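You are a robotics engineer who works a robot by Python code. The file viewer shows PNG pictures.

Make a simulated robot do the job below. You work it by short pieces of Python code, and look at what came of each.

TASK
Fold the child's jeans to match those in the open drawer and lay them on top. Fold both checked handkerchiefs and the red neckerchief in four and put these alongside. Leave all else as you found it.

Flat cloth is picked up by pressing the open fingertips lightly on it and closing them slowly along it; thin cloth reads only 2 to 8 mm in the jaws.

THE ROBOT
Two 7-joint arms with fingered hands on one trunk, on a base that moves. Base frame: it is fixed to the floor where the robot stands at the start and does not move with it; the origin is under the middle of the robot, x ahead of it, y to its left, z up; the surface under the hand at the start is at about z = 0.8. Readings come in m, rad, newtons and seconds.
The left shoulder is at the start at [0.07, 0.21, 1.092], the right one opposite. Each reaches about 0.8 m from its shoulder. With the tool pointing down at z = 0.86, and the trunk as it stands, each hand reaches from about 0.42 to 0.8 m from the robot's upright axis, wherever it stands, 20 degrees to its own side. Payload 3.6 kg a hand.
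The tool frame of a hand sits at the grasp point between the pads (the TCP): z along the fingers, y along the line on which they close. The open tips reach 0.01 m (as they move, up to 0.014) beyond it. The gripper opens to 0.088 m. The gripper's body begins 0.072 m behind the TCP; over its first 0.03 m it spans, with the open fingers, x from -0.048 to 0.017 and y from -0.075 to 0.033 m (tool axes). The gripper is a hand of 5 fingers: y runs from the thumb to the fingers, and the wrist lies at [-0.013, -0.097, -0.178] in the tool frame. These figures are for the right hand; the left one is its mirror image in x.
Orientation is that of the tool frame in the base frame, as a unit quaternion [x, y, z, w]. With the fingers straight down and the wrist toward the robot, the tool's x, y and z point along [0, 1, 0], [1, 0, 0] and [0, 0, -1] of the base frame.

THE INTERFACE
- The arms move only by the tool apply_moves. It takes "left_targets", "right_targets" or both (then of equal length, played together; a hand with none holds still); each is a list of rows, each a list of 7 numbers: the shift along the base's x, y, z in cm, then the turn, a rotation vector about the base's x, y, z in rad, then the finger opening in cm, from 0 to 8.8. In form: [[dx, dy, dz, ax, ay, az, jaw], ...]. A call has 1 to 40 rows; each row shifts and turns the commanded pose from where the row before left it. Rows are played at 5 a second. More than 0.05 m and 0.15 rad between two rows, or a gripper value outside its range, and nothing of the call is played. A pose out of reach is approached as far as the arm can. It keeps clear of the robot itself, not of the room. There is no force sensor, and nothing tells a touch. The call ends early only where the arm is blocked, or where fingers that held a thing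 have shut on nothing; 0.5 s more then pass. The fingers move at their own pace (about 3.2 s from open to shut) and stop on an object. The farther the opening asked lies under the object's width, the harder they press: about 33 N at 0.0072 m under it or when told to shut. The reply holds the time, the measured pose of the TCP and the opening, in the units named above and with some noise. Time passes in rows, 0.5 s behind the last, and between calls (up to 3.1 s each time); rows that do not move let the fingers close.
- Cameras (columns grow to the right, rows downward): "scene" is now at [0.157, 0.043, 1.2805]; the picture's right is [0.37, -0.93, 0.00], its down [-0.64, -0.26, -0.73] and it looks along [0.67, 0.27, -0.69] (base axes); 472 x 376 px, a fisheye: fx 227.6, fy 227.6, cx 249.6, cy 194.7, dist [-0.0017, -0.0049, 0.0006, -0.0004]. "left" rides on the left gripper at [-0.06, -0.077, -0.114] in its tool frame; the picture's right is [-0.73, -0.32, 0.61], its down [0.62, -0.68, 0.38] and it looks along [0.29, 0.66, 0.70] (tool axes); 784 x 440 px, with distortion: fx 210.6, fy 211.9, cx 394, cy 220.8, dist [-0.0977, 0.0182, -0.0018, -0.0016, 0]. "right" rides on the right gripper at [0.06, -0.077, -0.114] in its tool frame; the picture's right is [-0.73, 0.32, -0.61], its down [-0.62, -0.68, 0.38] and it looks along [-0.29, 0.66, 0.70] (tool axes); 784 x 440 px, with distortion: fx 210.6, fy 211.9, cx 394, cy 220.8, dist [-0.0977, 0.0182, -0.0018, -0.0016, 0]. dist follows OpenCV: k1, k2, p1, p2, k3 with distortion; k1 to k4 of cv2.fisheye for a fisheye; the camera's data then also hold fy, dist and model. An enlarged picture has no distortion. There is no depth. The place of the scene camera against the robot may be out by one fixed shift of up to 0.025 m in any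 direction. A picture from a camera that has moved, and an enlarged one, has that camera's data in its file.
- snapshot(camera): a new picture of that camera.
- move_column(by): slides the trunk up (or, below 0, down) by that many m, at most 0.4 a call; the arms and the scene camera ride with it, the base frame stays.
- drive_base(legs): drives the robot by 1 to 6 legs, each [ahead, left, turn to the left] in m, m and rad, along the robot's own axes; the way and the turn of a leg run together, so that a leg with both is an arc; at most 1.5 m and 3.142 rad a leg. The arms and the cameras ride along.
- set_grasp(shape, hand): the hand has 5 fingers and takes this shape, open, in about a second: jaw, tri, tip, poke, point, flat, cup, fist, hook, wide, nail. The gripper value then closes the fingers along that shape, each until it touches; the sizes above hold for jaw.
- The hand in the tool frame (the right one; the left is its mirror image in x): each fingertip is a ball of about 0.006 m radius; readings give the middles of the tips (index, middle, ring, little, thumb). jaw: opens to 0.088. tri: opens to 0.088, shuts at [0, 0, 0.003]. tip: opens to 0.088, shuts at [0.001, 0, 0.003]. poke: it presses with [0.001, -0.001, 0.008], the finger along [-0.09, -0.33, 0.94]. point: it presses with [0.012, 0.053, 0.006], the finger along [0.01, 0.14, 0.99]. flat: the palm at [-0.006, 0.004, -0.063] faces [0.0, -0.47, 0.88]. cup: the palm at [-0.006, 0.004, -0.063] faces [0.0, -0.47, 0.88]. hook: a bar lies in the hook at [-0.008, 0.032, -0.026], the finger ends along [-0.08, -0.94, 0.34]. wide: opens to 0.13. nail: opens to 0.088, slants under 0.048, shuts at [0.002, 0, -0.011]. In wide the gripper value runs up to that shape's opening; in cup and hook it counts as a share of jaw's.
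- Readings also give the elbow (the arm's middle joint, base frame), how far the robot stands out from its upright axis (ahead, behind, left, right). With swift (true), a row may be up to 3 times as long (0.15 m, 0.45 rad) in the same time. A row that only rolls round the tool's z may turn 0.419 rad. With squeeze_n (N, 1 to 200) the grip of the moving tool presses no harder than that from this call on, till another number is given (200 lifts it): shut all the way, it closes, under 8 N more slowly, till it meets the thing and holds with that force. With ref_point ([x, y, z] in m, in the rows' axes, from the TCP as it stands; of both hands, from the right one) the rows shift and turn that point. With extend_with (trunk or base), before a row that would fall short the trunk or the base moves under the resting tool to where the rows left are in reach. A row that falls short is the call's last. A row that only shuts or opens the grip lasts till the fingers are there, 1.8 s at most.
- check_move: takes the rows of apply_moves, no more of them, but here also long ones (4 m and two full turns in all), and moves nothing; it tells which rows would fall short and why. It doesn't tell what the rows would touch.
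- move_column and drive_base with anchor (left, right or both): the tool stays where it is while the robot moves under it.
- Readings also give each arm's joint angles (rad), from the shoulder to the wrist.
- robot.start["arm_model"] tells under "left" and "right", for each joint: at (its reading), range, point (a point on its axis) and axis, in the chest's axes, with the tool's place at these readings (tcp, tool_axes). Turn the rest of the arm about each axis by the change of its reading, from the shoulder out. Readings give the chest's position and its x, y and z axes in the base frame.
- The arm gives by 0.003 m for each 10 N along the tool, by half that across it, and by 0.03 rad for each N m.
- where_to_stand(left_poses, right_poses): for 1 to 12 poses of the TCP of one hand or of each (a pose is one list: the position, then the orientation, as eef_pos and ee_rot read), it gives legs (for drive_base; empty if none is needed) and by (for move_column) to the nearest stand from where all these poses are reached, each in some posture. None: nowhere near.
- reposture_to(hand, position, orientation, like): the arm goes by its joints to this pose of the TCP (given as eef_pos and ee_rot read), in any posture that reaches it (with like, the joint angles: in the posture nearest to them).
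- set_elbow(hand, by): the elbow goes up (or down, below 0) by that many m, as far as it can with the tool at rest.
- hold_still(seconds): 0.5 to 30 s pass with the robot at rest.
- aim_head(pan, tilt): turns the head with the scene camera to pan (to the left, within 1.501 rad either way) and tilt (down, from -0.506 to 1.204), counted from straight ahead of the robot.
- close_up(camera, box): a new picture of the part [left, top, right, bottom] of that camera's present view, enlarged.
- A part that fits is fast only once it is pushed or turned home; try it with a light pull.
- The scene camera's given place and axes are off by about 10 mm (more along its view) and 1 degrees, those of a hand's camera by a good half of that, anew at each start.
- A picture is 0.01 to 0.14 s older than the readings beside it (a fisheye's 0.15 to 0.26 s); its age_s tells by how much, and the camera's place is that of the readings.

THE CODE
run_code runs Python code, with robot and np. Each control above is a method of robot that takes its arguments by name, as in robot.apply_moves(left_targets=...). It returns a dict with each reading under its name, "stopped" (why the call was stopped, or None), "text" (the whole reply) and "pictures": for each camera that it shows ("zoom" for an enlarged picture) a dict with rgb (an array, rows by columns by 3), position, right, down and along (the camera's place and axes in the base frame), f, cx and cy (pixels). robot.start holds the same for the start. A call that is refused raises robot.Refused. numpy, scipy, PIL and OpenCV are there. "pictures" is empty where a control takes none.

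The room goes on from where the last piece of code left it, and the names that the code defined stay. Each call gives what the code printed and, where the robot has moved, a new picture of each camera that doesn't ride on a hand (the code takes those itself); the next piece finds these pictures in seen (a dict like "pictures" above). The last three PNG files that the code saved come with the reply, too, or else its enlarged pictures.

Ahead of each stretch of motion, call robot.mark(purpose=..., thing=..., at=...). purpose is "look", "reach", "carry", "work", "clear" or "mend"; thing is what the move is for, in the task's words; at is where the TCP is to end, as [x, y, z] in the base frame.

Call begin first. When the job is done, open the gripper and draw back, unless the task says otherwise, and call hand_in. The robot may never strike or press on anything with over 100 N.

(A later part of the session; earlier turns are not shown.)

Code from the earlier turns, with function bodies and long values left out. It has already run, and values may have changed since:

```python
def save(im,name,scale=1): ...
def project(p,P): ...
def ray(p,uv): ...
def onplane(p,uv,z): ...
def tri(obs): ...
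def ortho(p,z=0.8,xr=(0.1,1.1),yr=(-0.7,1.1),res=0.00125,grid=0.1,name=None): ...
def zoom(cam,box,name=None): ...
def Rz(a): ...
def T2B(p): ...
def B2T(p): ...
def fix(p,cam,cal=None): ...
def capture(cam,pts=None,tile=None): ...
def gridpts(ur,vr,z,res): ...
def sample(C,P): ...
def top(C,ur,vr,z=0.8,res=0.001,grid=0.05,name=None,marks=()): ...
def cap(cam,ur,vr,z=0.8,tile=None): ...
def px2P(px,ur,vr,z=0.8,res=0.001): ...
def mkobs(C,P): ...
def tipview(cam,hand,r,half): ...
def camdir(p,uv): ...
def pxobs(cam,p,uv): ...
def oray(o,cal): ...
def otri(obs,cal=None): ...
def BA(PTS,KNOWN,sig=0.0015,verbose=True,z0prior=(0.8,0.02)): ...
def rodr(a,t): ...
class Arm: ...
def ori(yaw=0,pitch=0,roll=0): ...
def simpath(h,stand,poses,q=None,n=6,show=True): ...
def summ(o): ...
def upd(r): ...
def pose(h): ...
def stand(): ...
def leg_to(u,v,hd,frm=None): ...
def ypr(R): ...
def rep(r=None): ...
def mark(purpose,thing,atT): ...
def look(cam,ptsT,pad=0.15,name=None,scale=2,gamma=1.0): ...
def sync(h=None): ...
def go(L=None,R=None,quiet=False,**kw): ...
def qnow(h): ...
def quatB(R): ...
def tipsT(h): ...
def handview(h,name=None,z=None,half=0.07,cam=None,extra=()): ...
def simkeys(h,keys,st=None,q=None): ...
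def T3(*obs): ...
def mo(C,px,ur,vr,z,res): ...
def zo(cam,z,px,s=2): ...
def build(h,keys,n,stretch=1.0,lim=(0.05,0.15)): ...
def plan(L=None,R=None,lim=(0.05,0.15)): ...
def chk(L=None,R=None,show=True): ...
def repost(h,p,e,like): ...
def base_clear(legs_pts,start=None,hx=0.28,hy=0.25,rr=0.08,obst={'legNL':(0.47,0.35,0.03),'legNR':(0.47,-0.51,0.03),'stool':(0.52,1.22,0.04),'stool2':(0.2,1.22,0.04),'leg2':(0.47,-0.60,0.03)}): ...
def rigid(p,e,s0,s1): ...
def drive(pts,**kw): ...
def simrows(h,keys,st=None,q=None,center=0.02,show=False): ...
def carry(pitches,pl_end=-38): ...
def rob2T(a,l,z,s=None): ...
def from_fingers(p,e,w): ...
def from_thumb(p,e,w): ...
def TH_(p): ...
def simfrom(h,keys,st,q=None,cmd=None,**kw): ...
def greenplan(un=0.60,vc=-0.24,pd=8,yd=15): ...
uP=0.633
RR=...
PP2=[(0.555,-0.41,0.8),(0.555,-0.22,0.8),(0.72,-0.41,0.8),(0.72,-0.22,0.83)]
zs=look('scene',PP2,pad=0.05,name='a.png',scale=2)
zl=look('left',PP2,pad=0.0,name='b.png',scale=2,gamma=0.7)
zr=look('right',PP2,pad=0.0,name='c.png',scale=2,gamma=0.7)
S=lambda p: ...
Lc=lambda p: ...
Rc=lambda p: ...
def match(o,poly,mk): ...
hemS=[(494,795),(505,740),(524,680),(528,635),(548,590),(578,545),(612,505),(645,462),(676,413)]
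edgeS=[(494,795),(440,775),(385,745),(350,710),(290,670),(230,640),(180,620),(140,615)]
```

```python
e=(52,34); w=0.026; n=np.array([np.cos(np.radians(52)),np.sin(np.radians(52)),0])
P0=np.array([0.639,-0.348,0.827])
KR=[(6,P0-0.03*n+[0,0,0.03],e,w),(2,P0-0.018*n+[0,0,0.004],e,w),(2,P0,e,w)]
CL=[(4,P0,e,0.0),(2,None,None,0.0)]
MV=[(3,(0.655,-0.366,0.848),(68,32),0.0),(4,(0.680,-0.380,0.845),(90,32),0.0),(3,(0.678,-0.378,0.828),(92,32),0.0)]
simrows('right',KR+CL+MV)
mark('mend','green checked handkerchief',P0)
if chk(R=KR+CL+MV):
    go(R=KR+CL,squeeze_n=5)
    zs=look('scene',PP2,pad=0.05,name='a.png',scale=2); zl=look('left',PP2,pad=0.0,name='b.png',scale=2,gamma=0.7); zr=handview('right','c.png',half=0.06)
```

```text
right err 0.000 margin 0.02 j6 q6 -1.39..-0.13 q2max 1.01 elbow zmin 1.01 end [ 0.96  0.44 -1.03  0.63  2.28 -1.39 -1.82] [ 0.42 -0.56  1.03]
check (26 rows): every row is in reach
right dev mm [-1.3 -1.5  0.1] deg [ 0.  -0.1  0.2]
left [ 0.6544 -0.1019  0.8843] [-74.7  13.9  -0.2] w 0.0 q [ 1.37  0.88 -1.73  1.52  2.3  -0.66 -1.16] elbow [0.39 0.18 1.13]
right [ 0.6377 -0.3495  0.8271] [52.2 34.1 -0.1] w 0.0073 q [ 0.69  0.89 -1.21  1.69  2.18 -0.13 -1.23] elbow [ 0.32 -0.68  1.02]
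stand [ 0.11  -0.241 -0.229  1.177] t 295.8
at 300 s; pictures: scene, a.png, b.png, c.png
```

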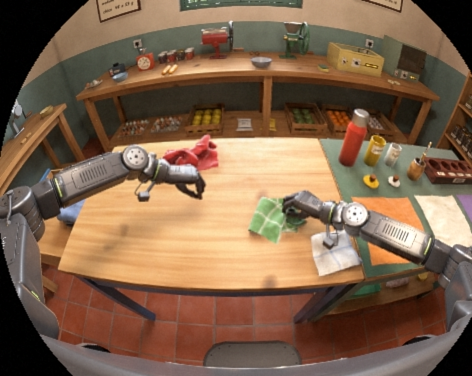

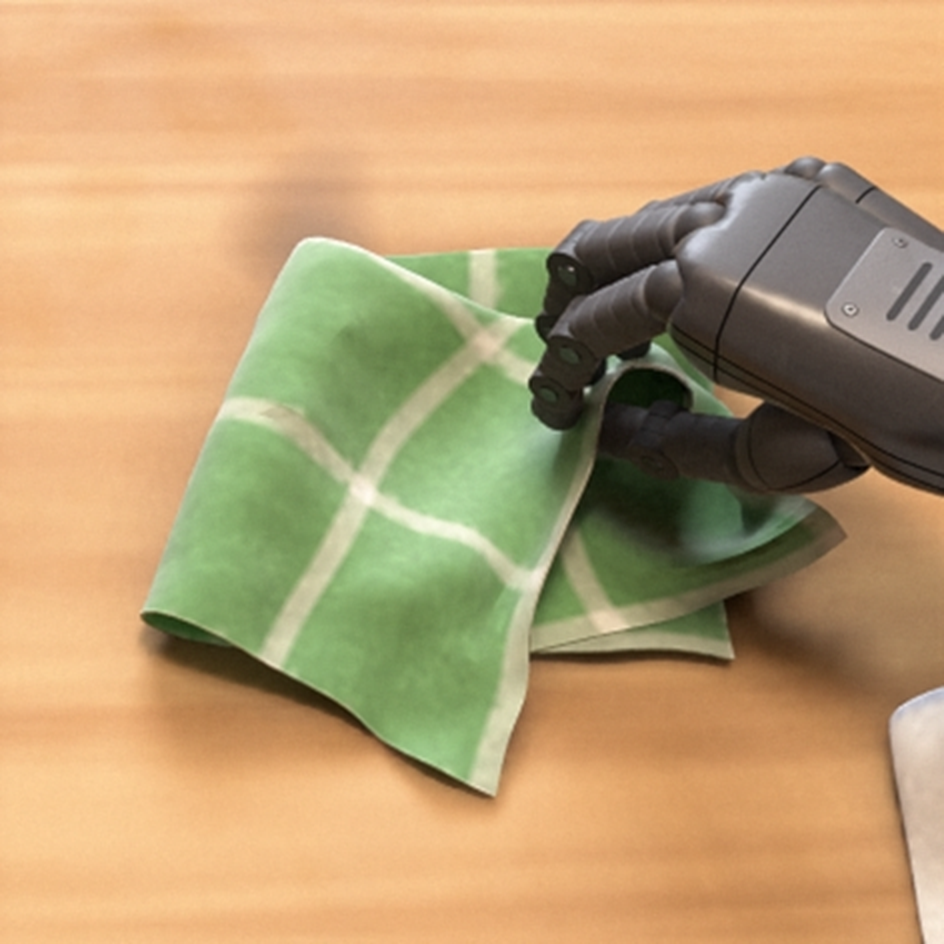

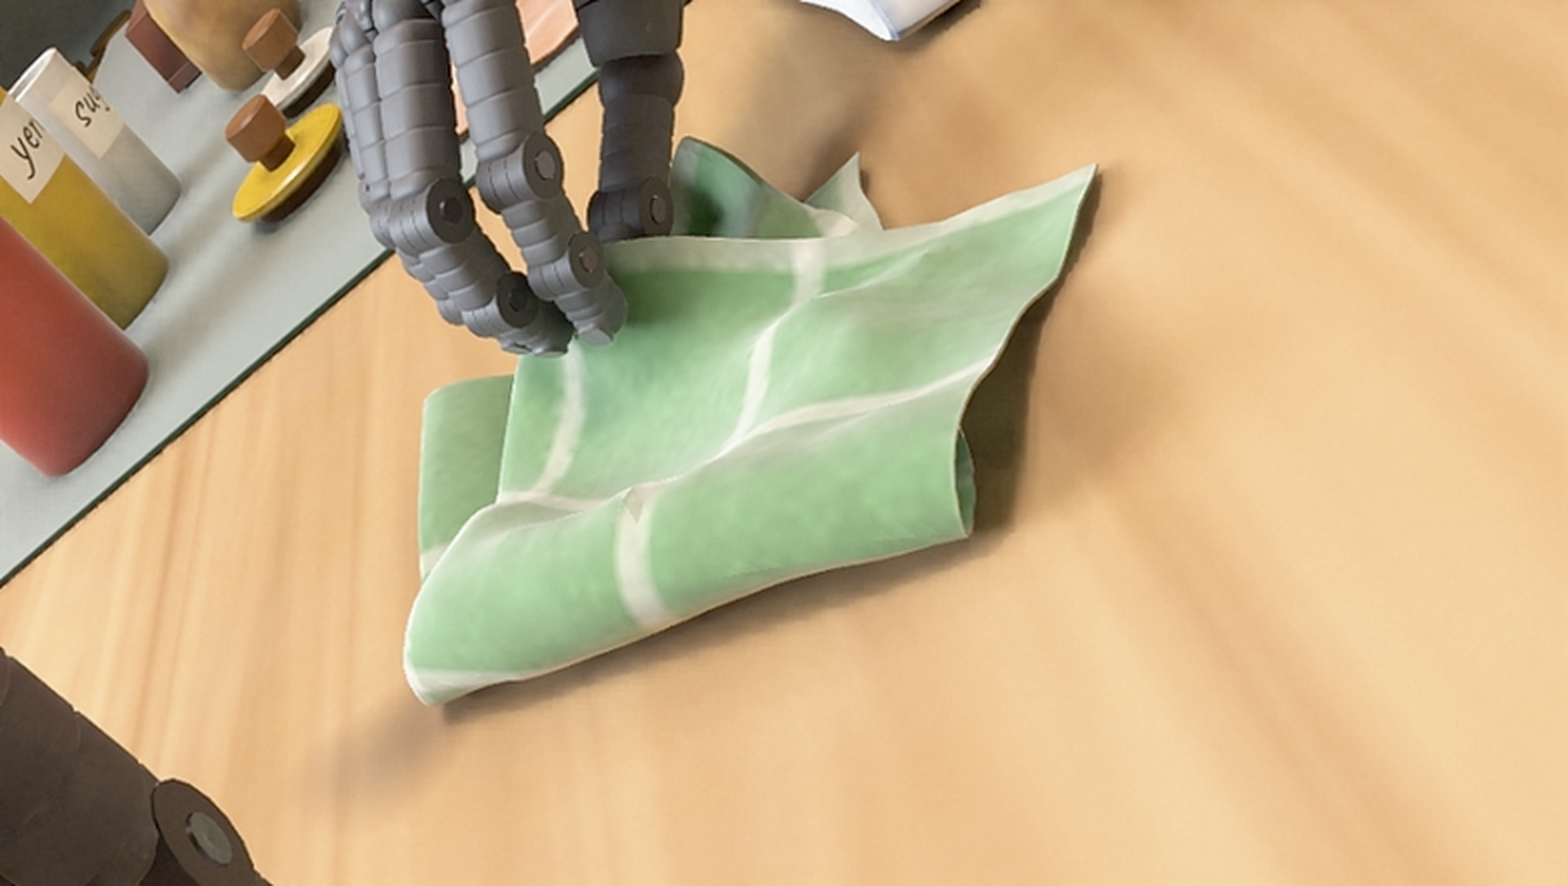

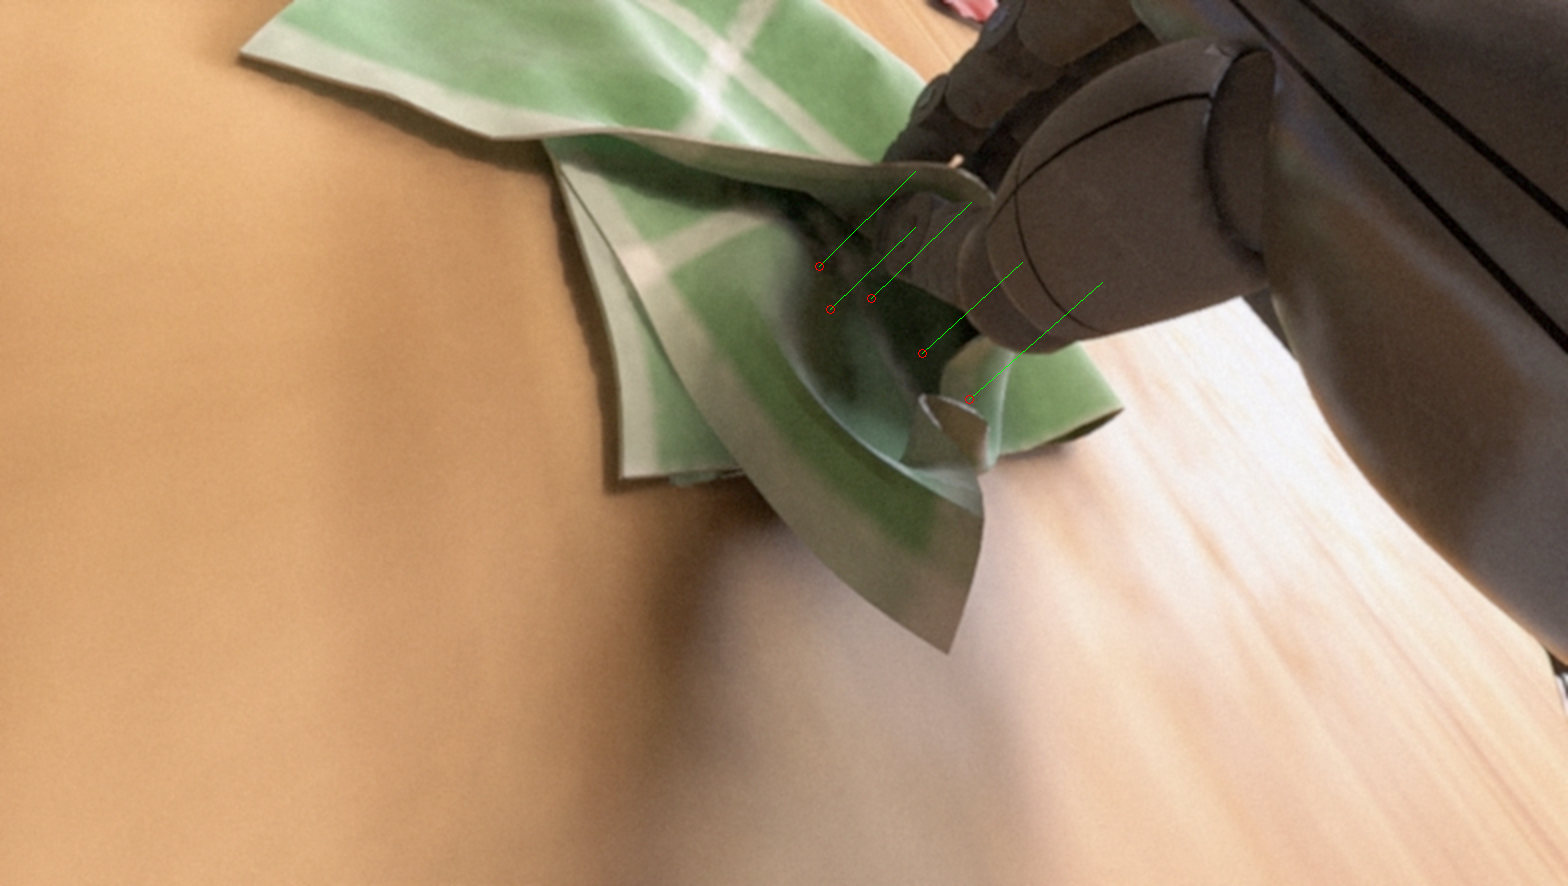

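```python
MV=[(3,(0.652,-0.362,0.852),(64,31),0.0),(4,(0.678,-0.382,0.850),(85,30),0.0),(3,(0.682,-0.379,0.832),(85,30),0.0)]
simrows('right',MV)
mark('mend','green checked handkerchief',MV[-1][1])
if chk(R=MV):
    go(R=MV)
    zs=look('scene',PP2,pad=0.05,name='a.png',scale=2); zl=look('left',PP2,pad=0.0,name='b.png',scale=2,gamma=0.7); zr=look('right',PP2,pad=0.0,name='c.png',scale=2,gamma=0.7)
```

```text
right err 0.000 margin 0.23 j6 q6 -1.18..-0.24 q2max 0.88 elbow zmin 1.02 end [ 0.91  0.55 -1.05  0.88  2.29 -1.18 -1.68] [ 0.4  -0.59  1.02]
check (10 rows): every row is in reach
right dev mm [-0.7 -1.5  0.2] deg [ 0.1  0.1 -0.1]
left [ 0.6544 -0.1019  0.8843] [-74.7  13.9  -0.2] w 0.0 q [ 1.37  0.88 -1.73  1.52  2.3  -0.66 -1.16] elbow [0.39 0.18 1.13]
right [ 0.6813 -0.3805  0.8322] [84.9 30.1  0.1] w 0.0073 q [ 0.92  0.58 -1.09  0.93  2.33 -1.15 -1.68] elbow [ 0.4  -0.6   1.02]
stand [ 0.11  -0.241 -0.229  1.177] t 302.7
at 306 s; pictures: scene, a.png, b.png, c.png
```

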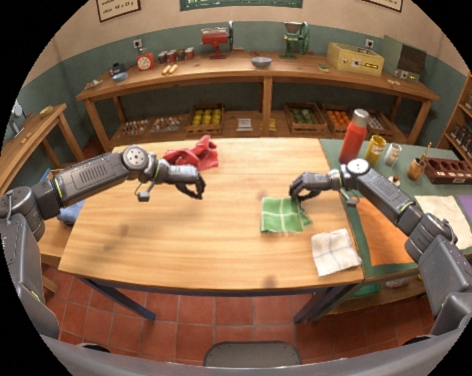

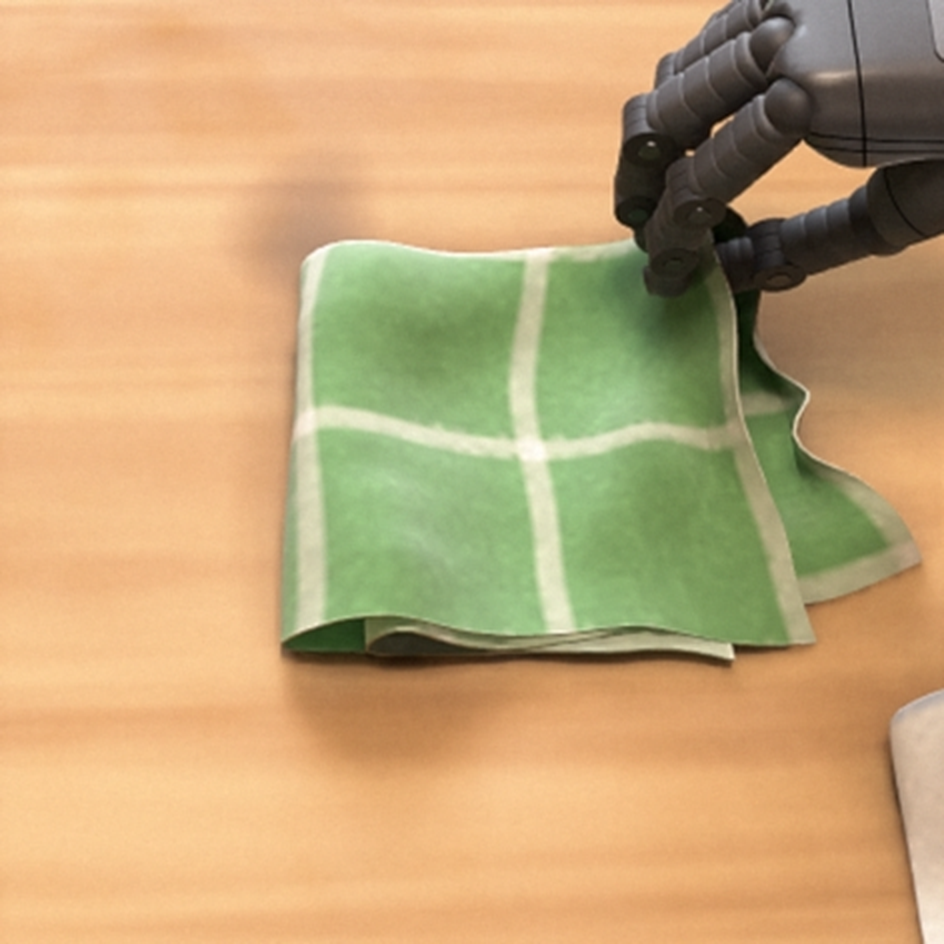

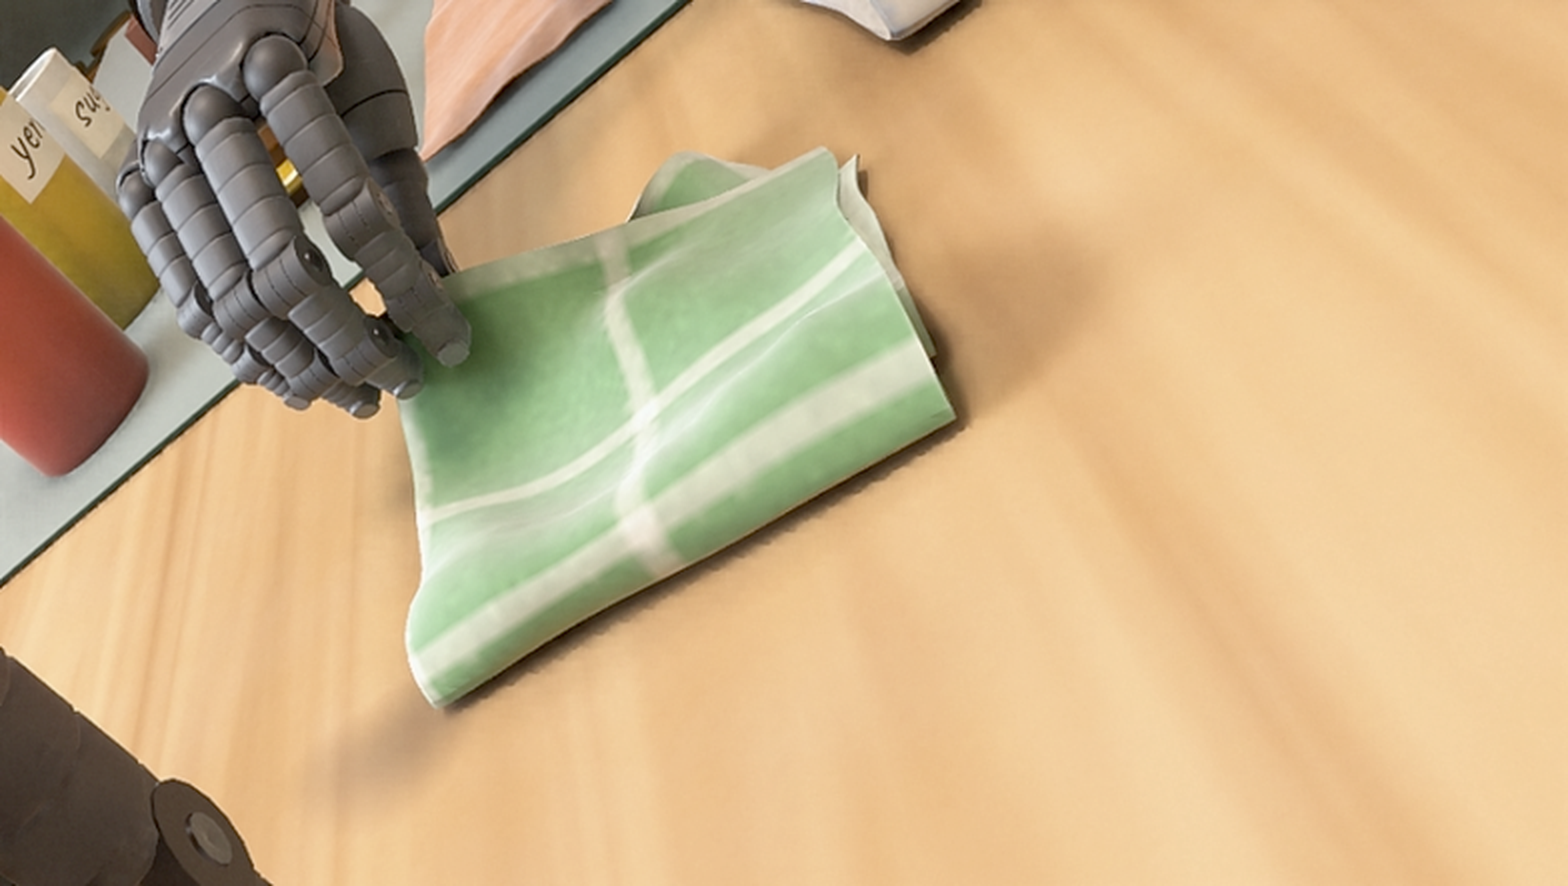

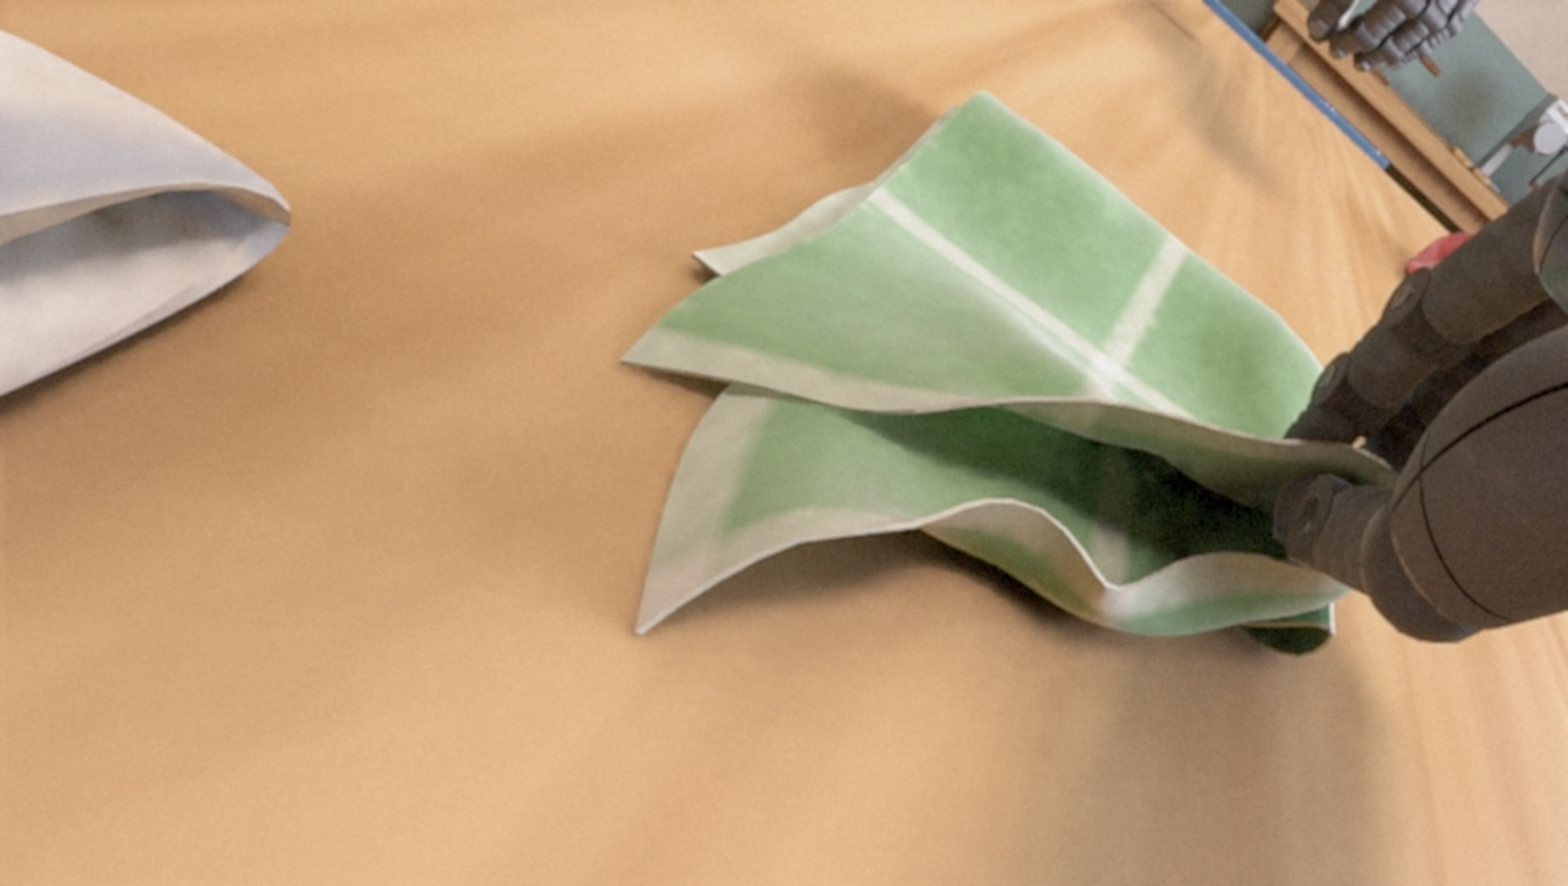

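```python
MV=[(3,(0.681,-0.366,0.834),(82,30),0.0),(2,(0.681,-0.367,0.826),(82,30),0.0),(2,(0.681,-0.367,0.827),(82,30),0.02),(4,(0.676,-0.415,0.838),(82,28),0.02),(4,(0.625,-0.452,0.862),(84,28),0.026)]
simrows('right',MV)
mark('clear','green checked handkerchief',MV[-1][1])
if chk(R=MV):
    go(R=MV)
    PP2=[(0.565,-0.44,0.8),(0.565,-0.25,0.8),(0.72,-0.44,0.8),(0.72,-0.25,0.83)]
    zs=look('scene',PP2,pad=0.05,name='a.png',scale=2); zl=look('left',PP2,pad=0.0,name='b.png',scale=2,gamma=0.7); zr=look('right',PP2,pad=0.0,name='c.png',scale=2,gamma=0.7)
```

```text
right err 0.000 margin 0.26 j6 q6 -1.15..-1.06 q2max 0.88 elbow zmin 1.02 end [ 0.8   0.88 -1.    1.27  2.32 -1.14 -1.59] [ 0.34 -0.68  1.04]
check (15 rows): every row is in reach
right dev mm [-1.4 -1.4 -0.4] deg [-0.1  0.1 -0.4]
left [ 0.6544 -0.1021  0.8843] [-74.7  13.9  -0.2] w 0.0 q [ 1.37  0.88 -1.73  1.52  2.3  -0.66 -1.16] elbow [0.39 0.18 1.13]
right [ 0.6236 -0.4534  0.8616] [83.6 27.9  0.1] w 0.0239 q [ 0.84  0.92 -1.09  1.31  2.39 -1.09 -1.61] elbow [ 0.34 -0.68  1.05]
stand [ 0.11  -0.241 -0.229  1.177] t 311.1
at 315 s; pictures: scene, a.png, b.png, c.png
```

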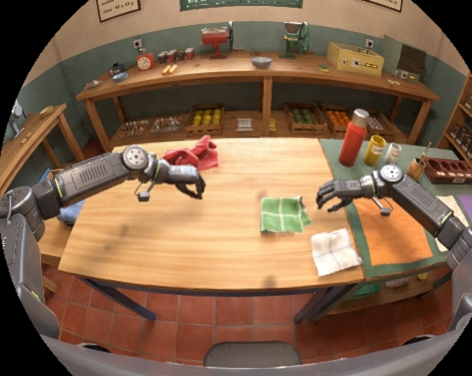

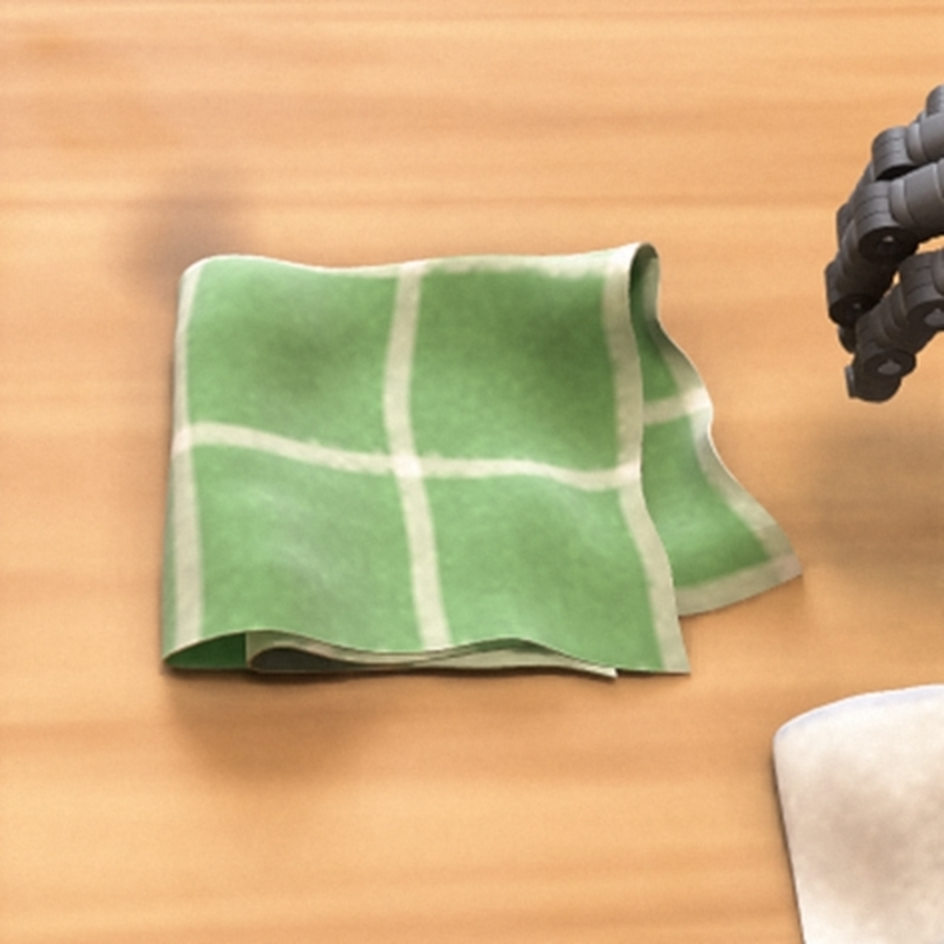

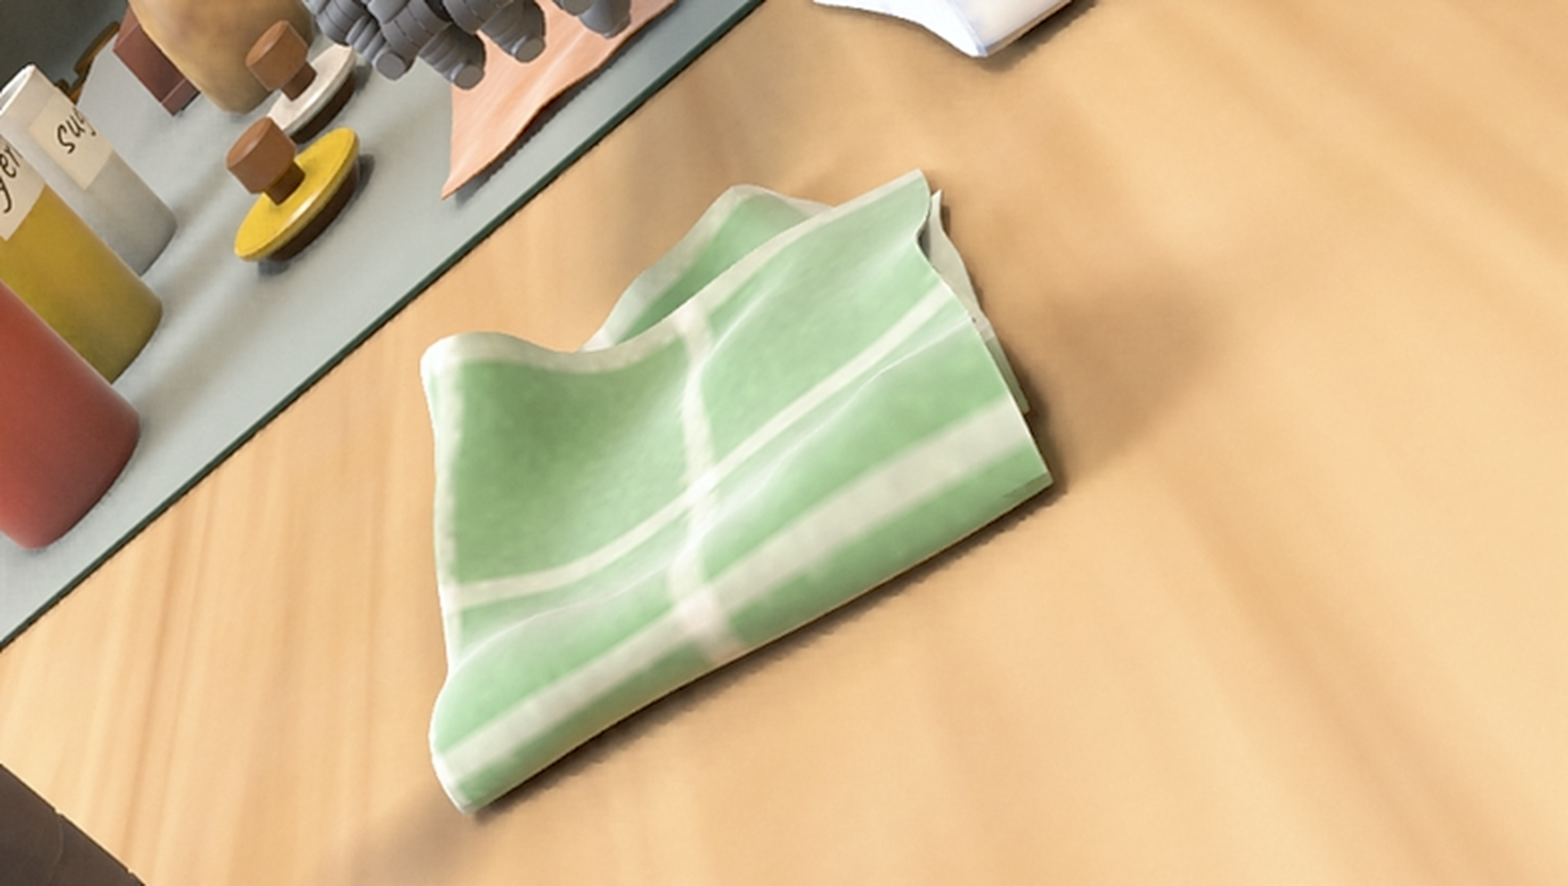

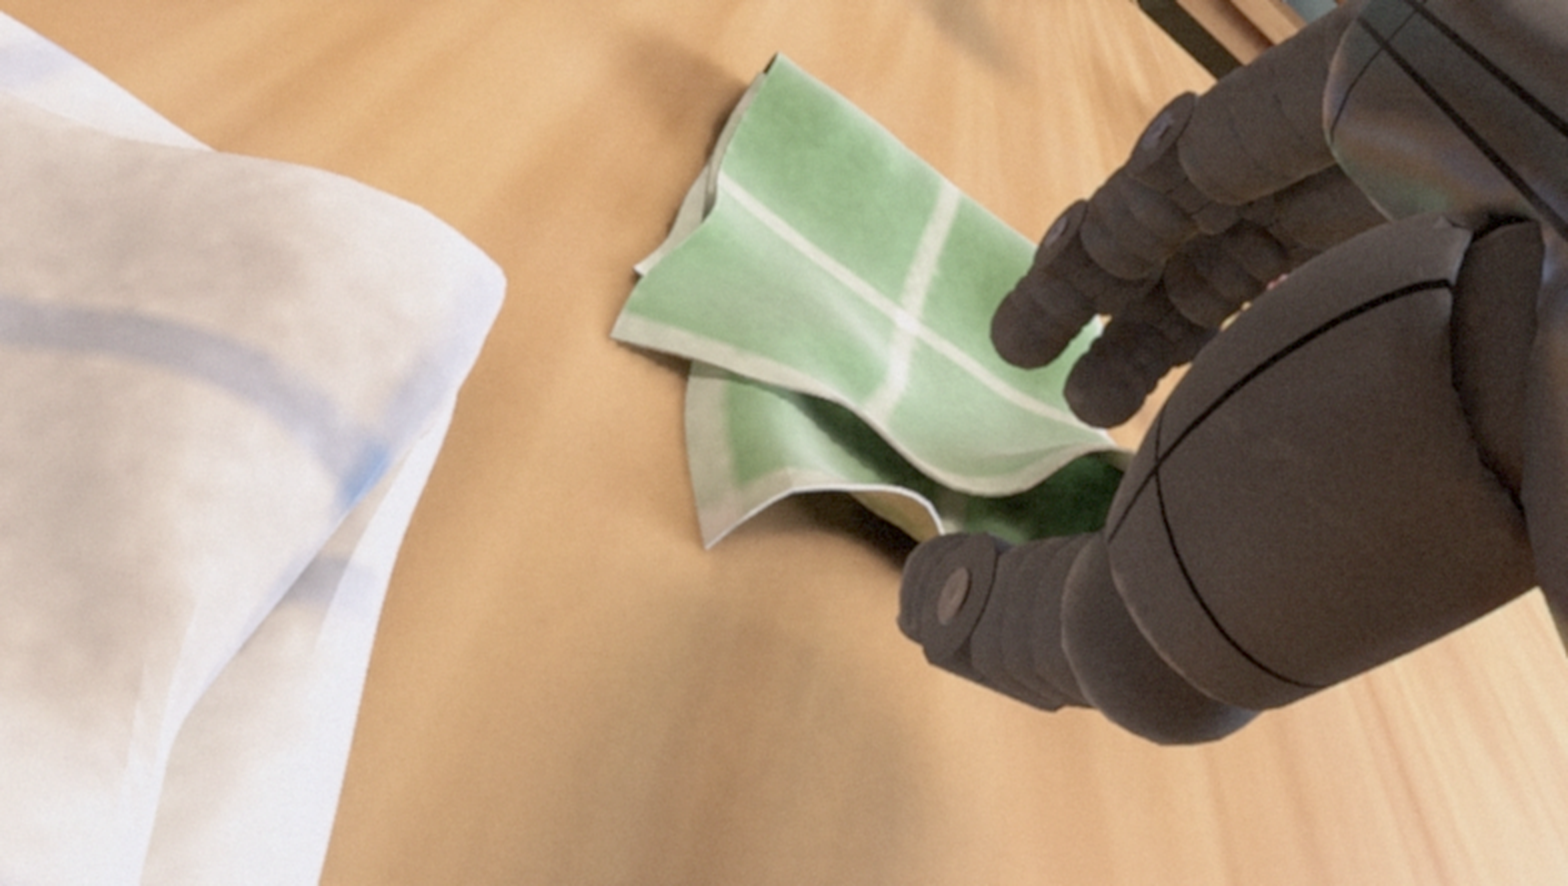

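```python
for nm,o in [('3rd corner',(S((802,573)),Rc((706,549)))),('4th corner',(S((690,673)),Rc((611,337)),Lc((920,171)))),('2nd corner',(S((615,678)),Rc((637,273)),Lc((941,190)))),('outer fold',(S((163,661)),Lc((1053,483)))),('inner fold',(S((248,665)),Lc((1028,412))))]:
    print(nm,*T3(*o))
z6=look('scene',[(0.575,-0.40,0.8),(0.575,-0.26,0.8),(0.61,-0.33,0.83)],pad=0.02,name='a.png',scale=2,gamma=0.7)
eL=(-12,42); w=0.03
KL=[(5,(0.60,-0.19,0.885),(-42,8),0.02),(5,(0.565,-0.265,0.875),(-15,20),w),(4,from_thumb((0.565,-0.292,0.815),eL,w),eL,w),(4,from_thumb((0.603,-0.30,0.809),eL,w),eL,w),(4,from_thumb((0.603,-0.275,0.809),eL,w),eL,w)]
simrows('left',KL,show=True); chk(L=KL)
```

```text
3rd corner [ 0.61  -0.43   0.801] [0.7 0.7]
4th corner [ 0.583 -0.397  0.8  ] [0.7 1.2 0.9]
2nd corner [ 0.581 -0.379  0.802] [0.2 0.8 0.6]
outer fold [ 0.588 -0.27   0.803] [0.4 0.4]
inner fold [ 0.586 -0.291  0.803] [0.2 0.2]
left err 0.079 margin 0.00 j3 q6 -0.54..1.26 q2max 0.87 elbow zmin 0.87 end [-0.    0.01 -0.65  1.75  2.25  0.58 -2.24] [ 0.2  -0.05  0.87]
[[ 1.41  0.87 -1.8   1.59  2.21 -0.54 -1.  ]
 [ 1.56  0.85 -2.01  1.72  2.   -0.34 -0.63]
 [ 1.94  0.57 -2.57  1.84  2.27  0.07 -0.49]
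 [ 1.94  0.52 -2.57  1.91  2.86  0.22 -0.95]
 [ 1.91  0.49 -2.57  1.95  2.86  0.36 -0.86]
 [ 1.88  0.46 -2.57  2.    2.86  0.52 -0.8 ]
 [ 1.83  0.44 -2.57  2.06  2.86  0.73 -0.75]
 [ 1.77  0.4  -2.57  2.12  2.86  0.95 -0.71]
 [ 0.01 -0.13 -0.53  2.12  2.86  1.26 -3.  ]
 [-0.02 -0.11 -0.58  2.1   2.79  1.18 -2.91]
 [-0.05 -0.08 -0.63  2.07  2.69  1.03 -2.79]
 [-0.1  -0.06 -0.65  1.99  2.52  0.81 -2.64]
 [-0.15 -0.08 -0.64  1.89  2.31  0.61 -2.47]
 [-0.16 -0.1  -0.62  1.83  2.18  0.52 -2.36]
 [-0.13 -0.1  -0.62  1.79  2.17  0.52 -2.33]
 [-0.08 -0.1  -0.62  1.74  2.18  0.53 -2.31]
 [-0.04 -0.1  -0.62  1.71  2.18  0.53 -2.28]
 [-0.02 -0.1  -0.63  1.69  2.19  0.54 -2.27]
 [-0.01 -0.08 -0.64  1.7   2.2   0.55 -2.26]
 [-0.01 -0.05 -0.64  1.71  2.22  0.56 -2.25]
 [-0.   -0.01 -0.65  1.73  2.24  0.57 -2.24]
 [-0.    0.01 -0.65  1.75  2.25  0.58 -2.24]]
check (22 rows): every row is in reach
at 318 s; pictures: scene, a.png
```

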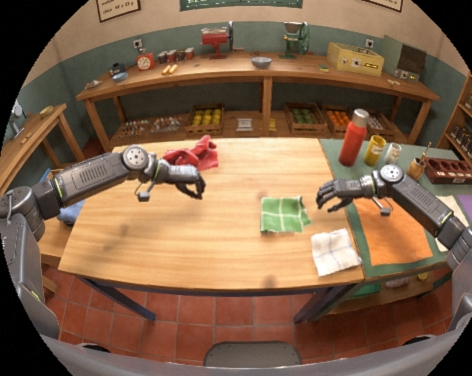

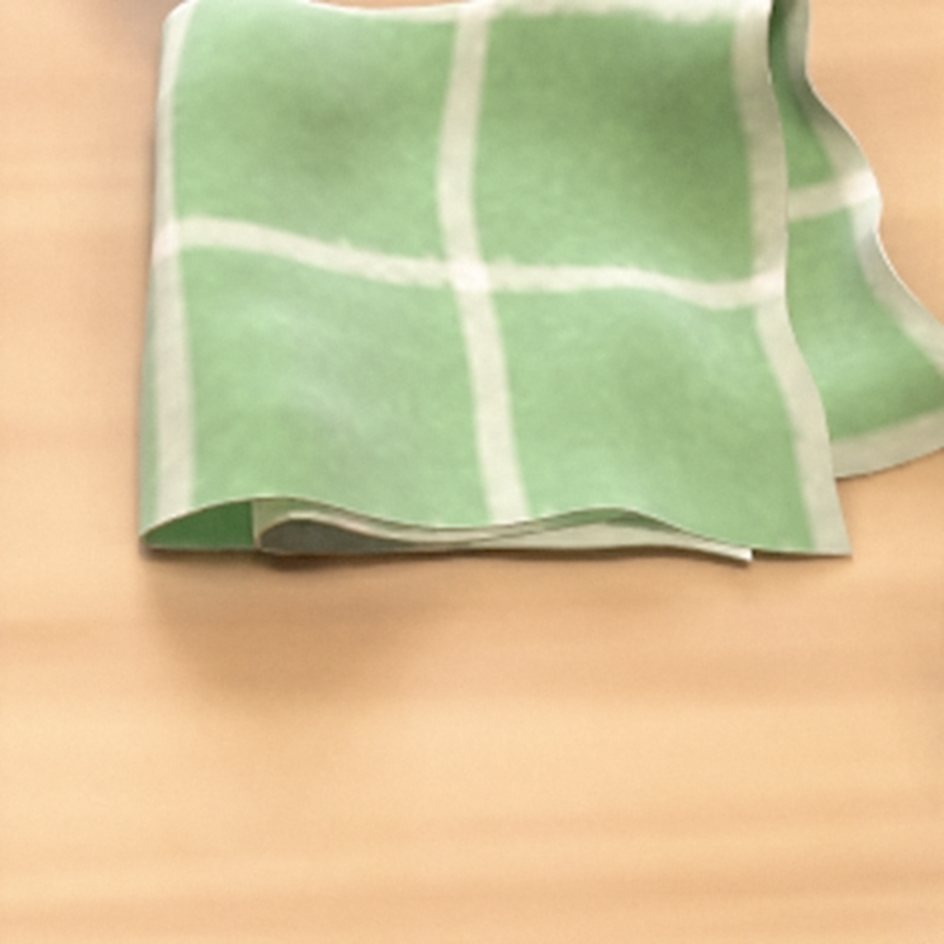

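```python
hemS=[(802,573),(787,537),(750,495),(718,458),(707,430),(712,405),(700,378),(680,348),(660,320)]
for px in [(745,519),(790,492),(850,487),(905,488),(930,505),(941,530)]:
    print(px,*match(Rc(px),hemS,S))
hem4=[(690,673),(675,610),(665,550),(642,500),(640,440),(638,350),(630,280)]
for px in [(690,360),(780,385),(850,408),(900,455),(945,487),(1000,496),(1050,475),(1100,450)]:
    print('4th',px,*match(Rc(px),hem4,S))
```

```text
(745, 519) [ 0.612 -0.427  0.807] [0.1 0.1]
(790, 492) [ 0.615 -0.424  0.813] [0.2 0.2]
(850, 487) [ 0.625 -0.417  0.815] [0.1 0.1]
(905, 488) [ 0.636 -0.411  0.817] [0. 0.]
(930, 505) [ 0.642 -0.41   0.816] [0.1 0.1]
(941, 530) [ 0.647 -0.411  0.813] [0. 0.]
4th (690, 360) [ 0.595 -0.396  0.805] [0.2 0.2]
4th (780, 385) [ 0.611 -0.395  0.81 ] [0.3 0.3]
4th (850, 408) [ 0.625 -0.392  0.811] [0.2 0.2]
4th (900, 455) [ 0.639 -0.393  0.809] [0.3 0.3]
4th (945, 487) [ 0.65  -0.395  0.81 ] [0.4 0.4]
4th (1000, 496) [ 0.66  -0.395  0.816] [0.4 0.4]
4th (1050, 475) [ 0.664 -0.394  0.825] [0.3 0.3]
4th (1100, 450) [ 0.669 -0.392  0.835] [0.3 0.3]
at 318 s; pictures: none, as the robot has not moved
```

```python
e=(96,34); w=0.032
KR=[(4,from_thumb((0.611,-0.424,0.822),e,w),e,w),(3,from_thumb((0.611,-0.421,0.8058),e,w),e,w),(8,from_thumb((0.592,-0.393,0.8058),e,w),e,w)]
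KR2=[(2,from_thumb((0.592,-0.399,0.822),e,w),e,w),(4,(0.615,-0.43,0.875),(86,26),w)]
simrows('right',KR+KR2)
mark('mend','green checked handkerchief',KR[-1][1])
if chk(R=KR+KR2):
    go(R=KR)
    zs=look('scene',PP2,pad=0.05,name='a.png',scale=2); zl=look('left',PP2,pad=0.0,name='b.png',scale=2,gamma=0.7); zr=look('right',PP2,pad=0.0,name='c.png',scale=2,gamma=0.7)
```

```text
right err 0.000 margin 0.10 j6 q6 -1.31..-1.07 q2max 0.92 elbow zmin 1.01 end [ 0.88  0.92 -1.11  1.38  2.33 -1.07 -1.52] [ 0.34 -0.68  1.06]
check (21 rows): every row is in reach
right dev mm [ 0.1 -2.6  2.7] deg [ 0.  -0.3 -0.1]
left [ 0.6541 -0.1021  0.8844] [-74.7  13.9  -0.2] w 0.0 q [ 1.37  0.88 -1.73  1.52  2.3  -0.66 -1.16] elbow [0.39 0.18 1.13]
right [ 0.5903 -0.3786  0.8225] [96.1 34.  -0.4] w 0.0312 q [ 0.78  0.75 -1.11  1.23  2.4  -1.18 -1.77] elbow [ 0.36 -0.64  1.01]
stand [ 0.11  -0.241 -0.229  1.177] t 322.7
at 327 s; pictures: scene, a.png, b.png, c.png
```

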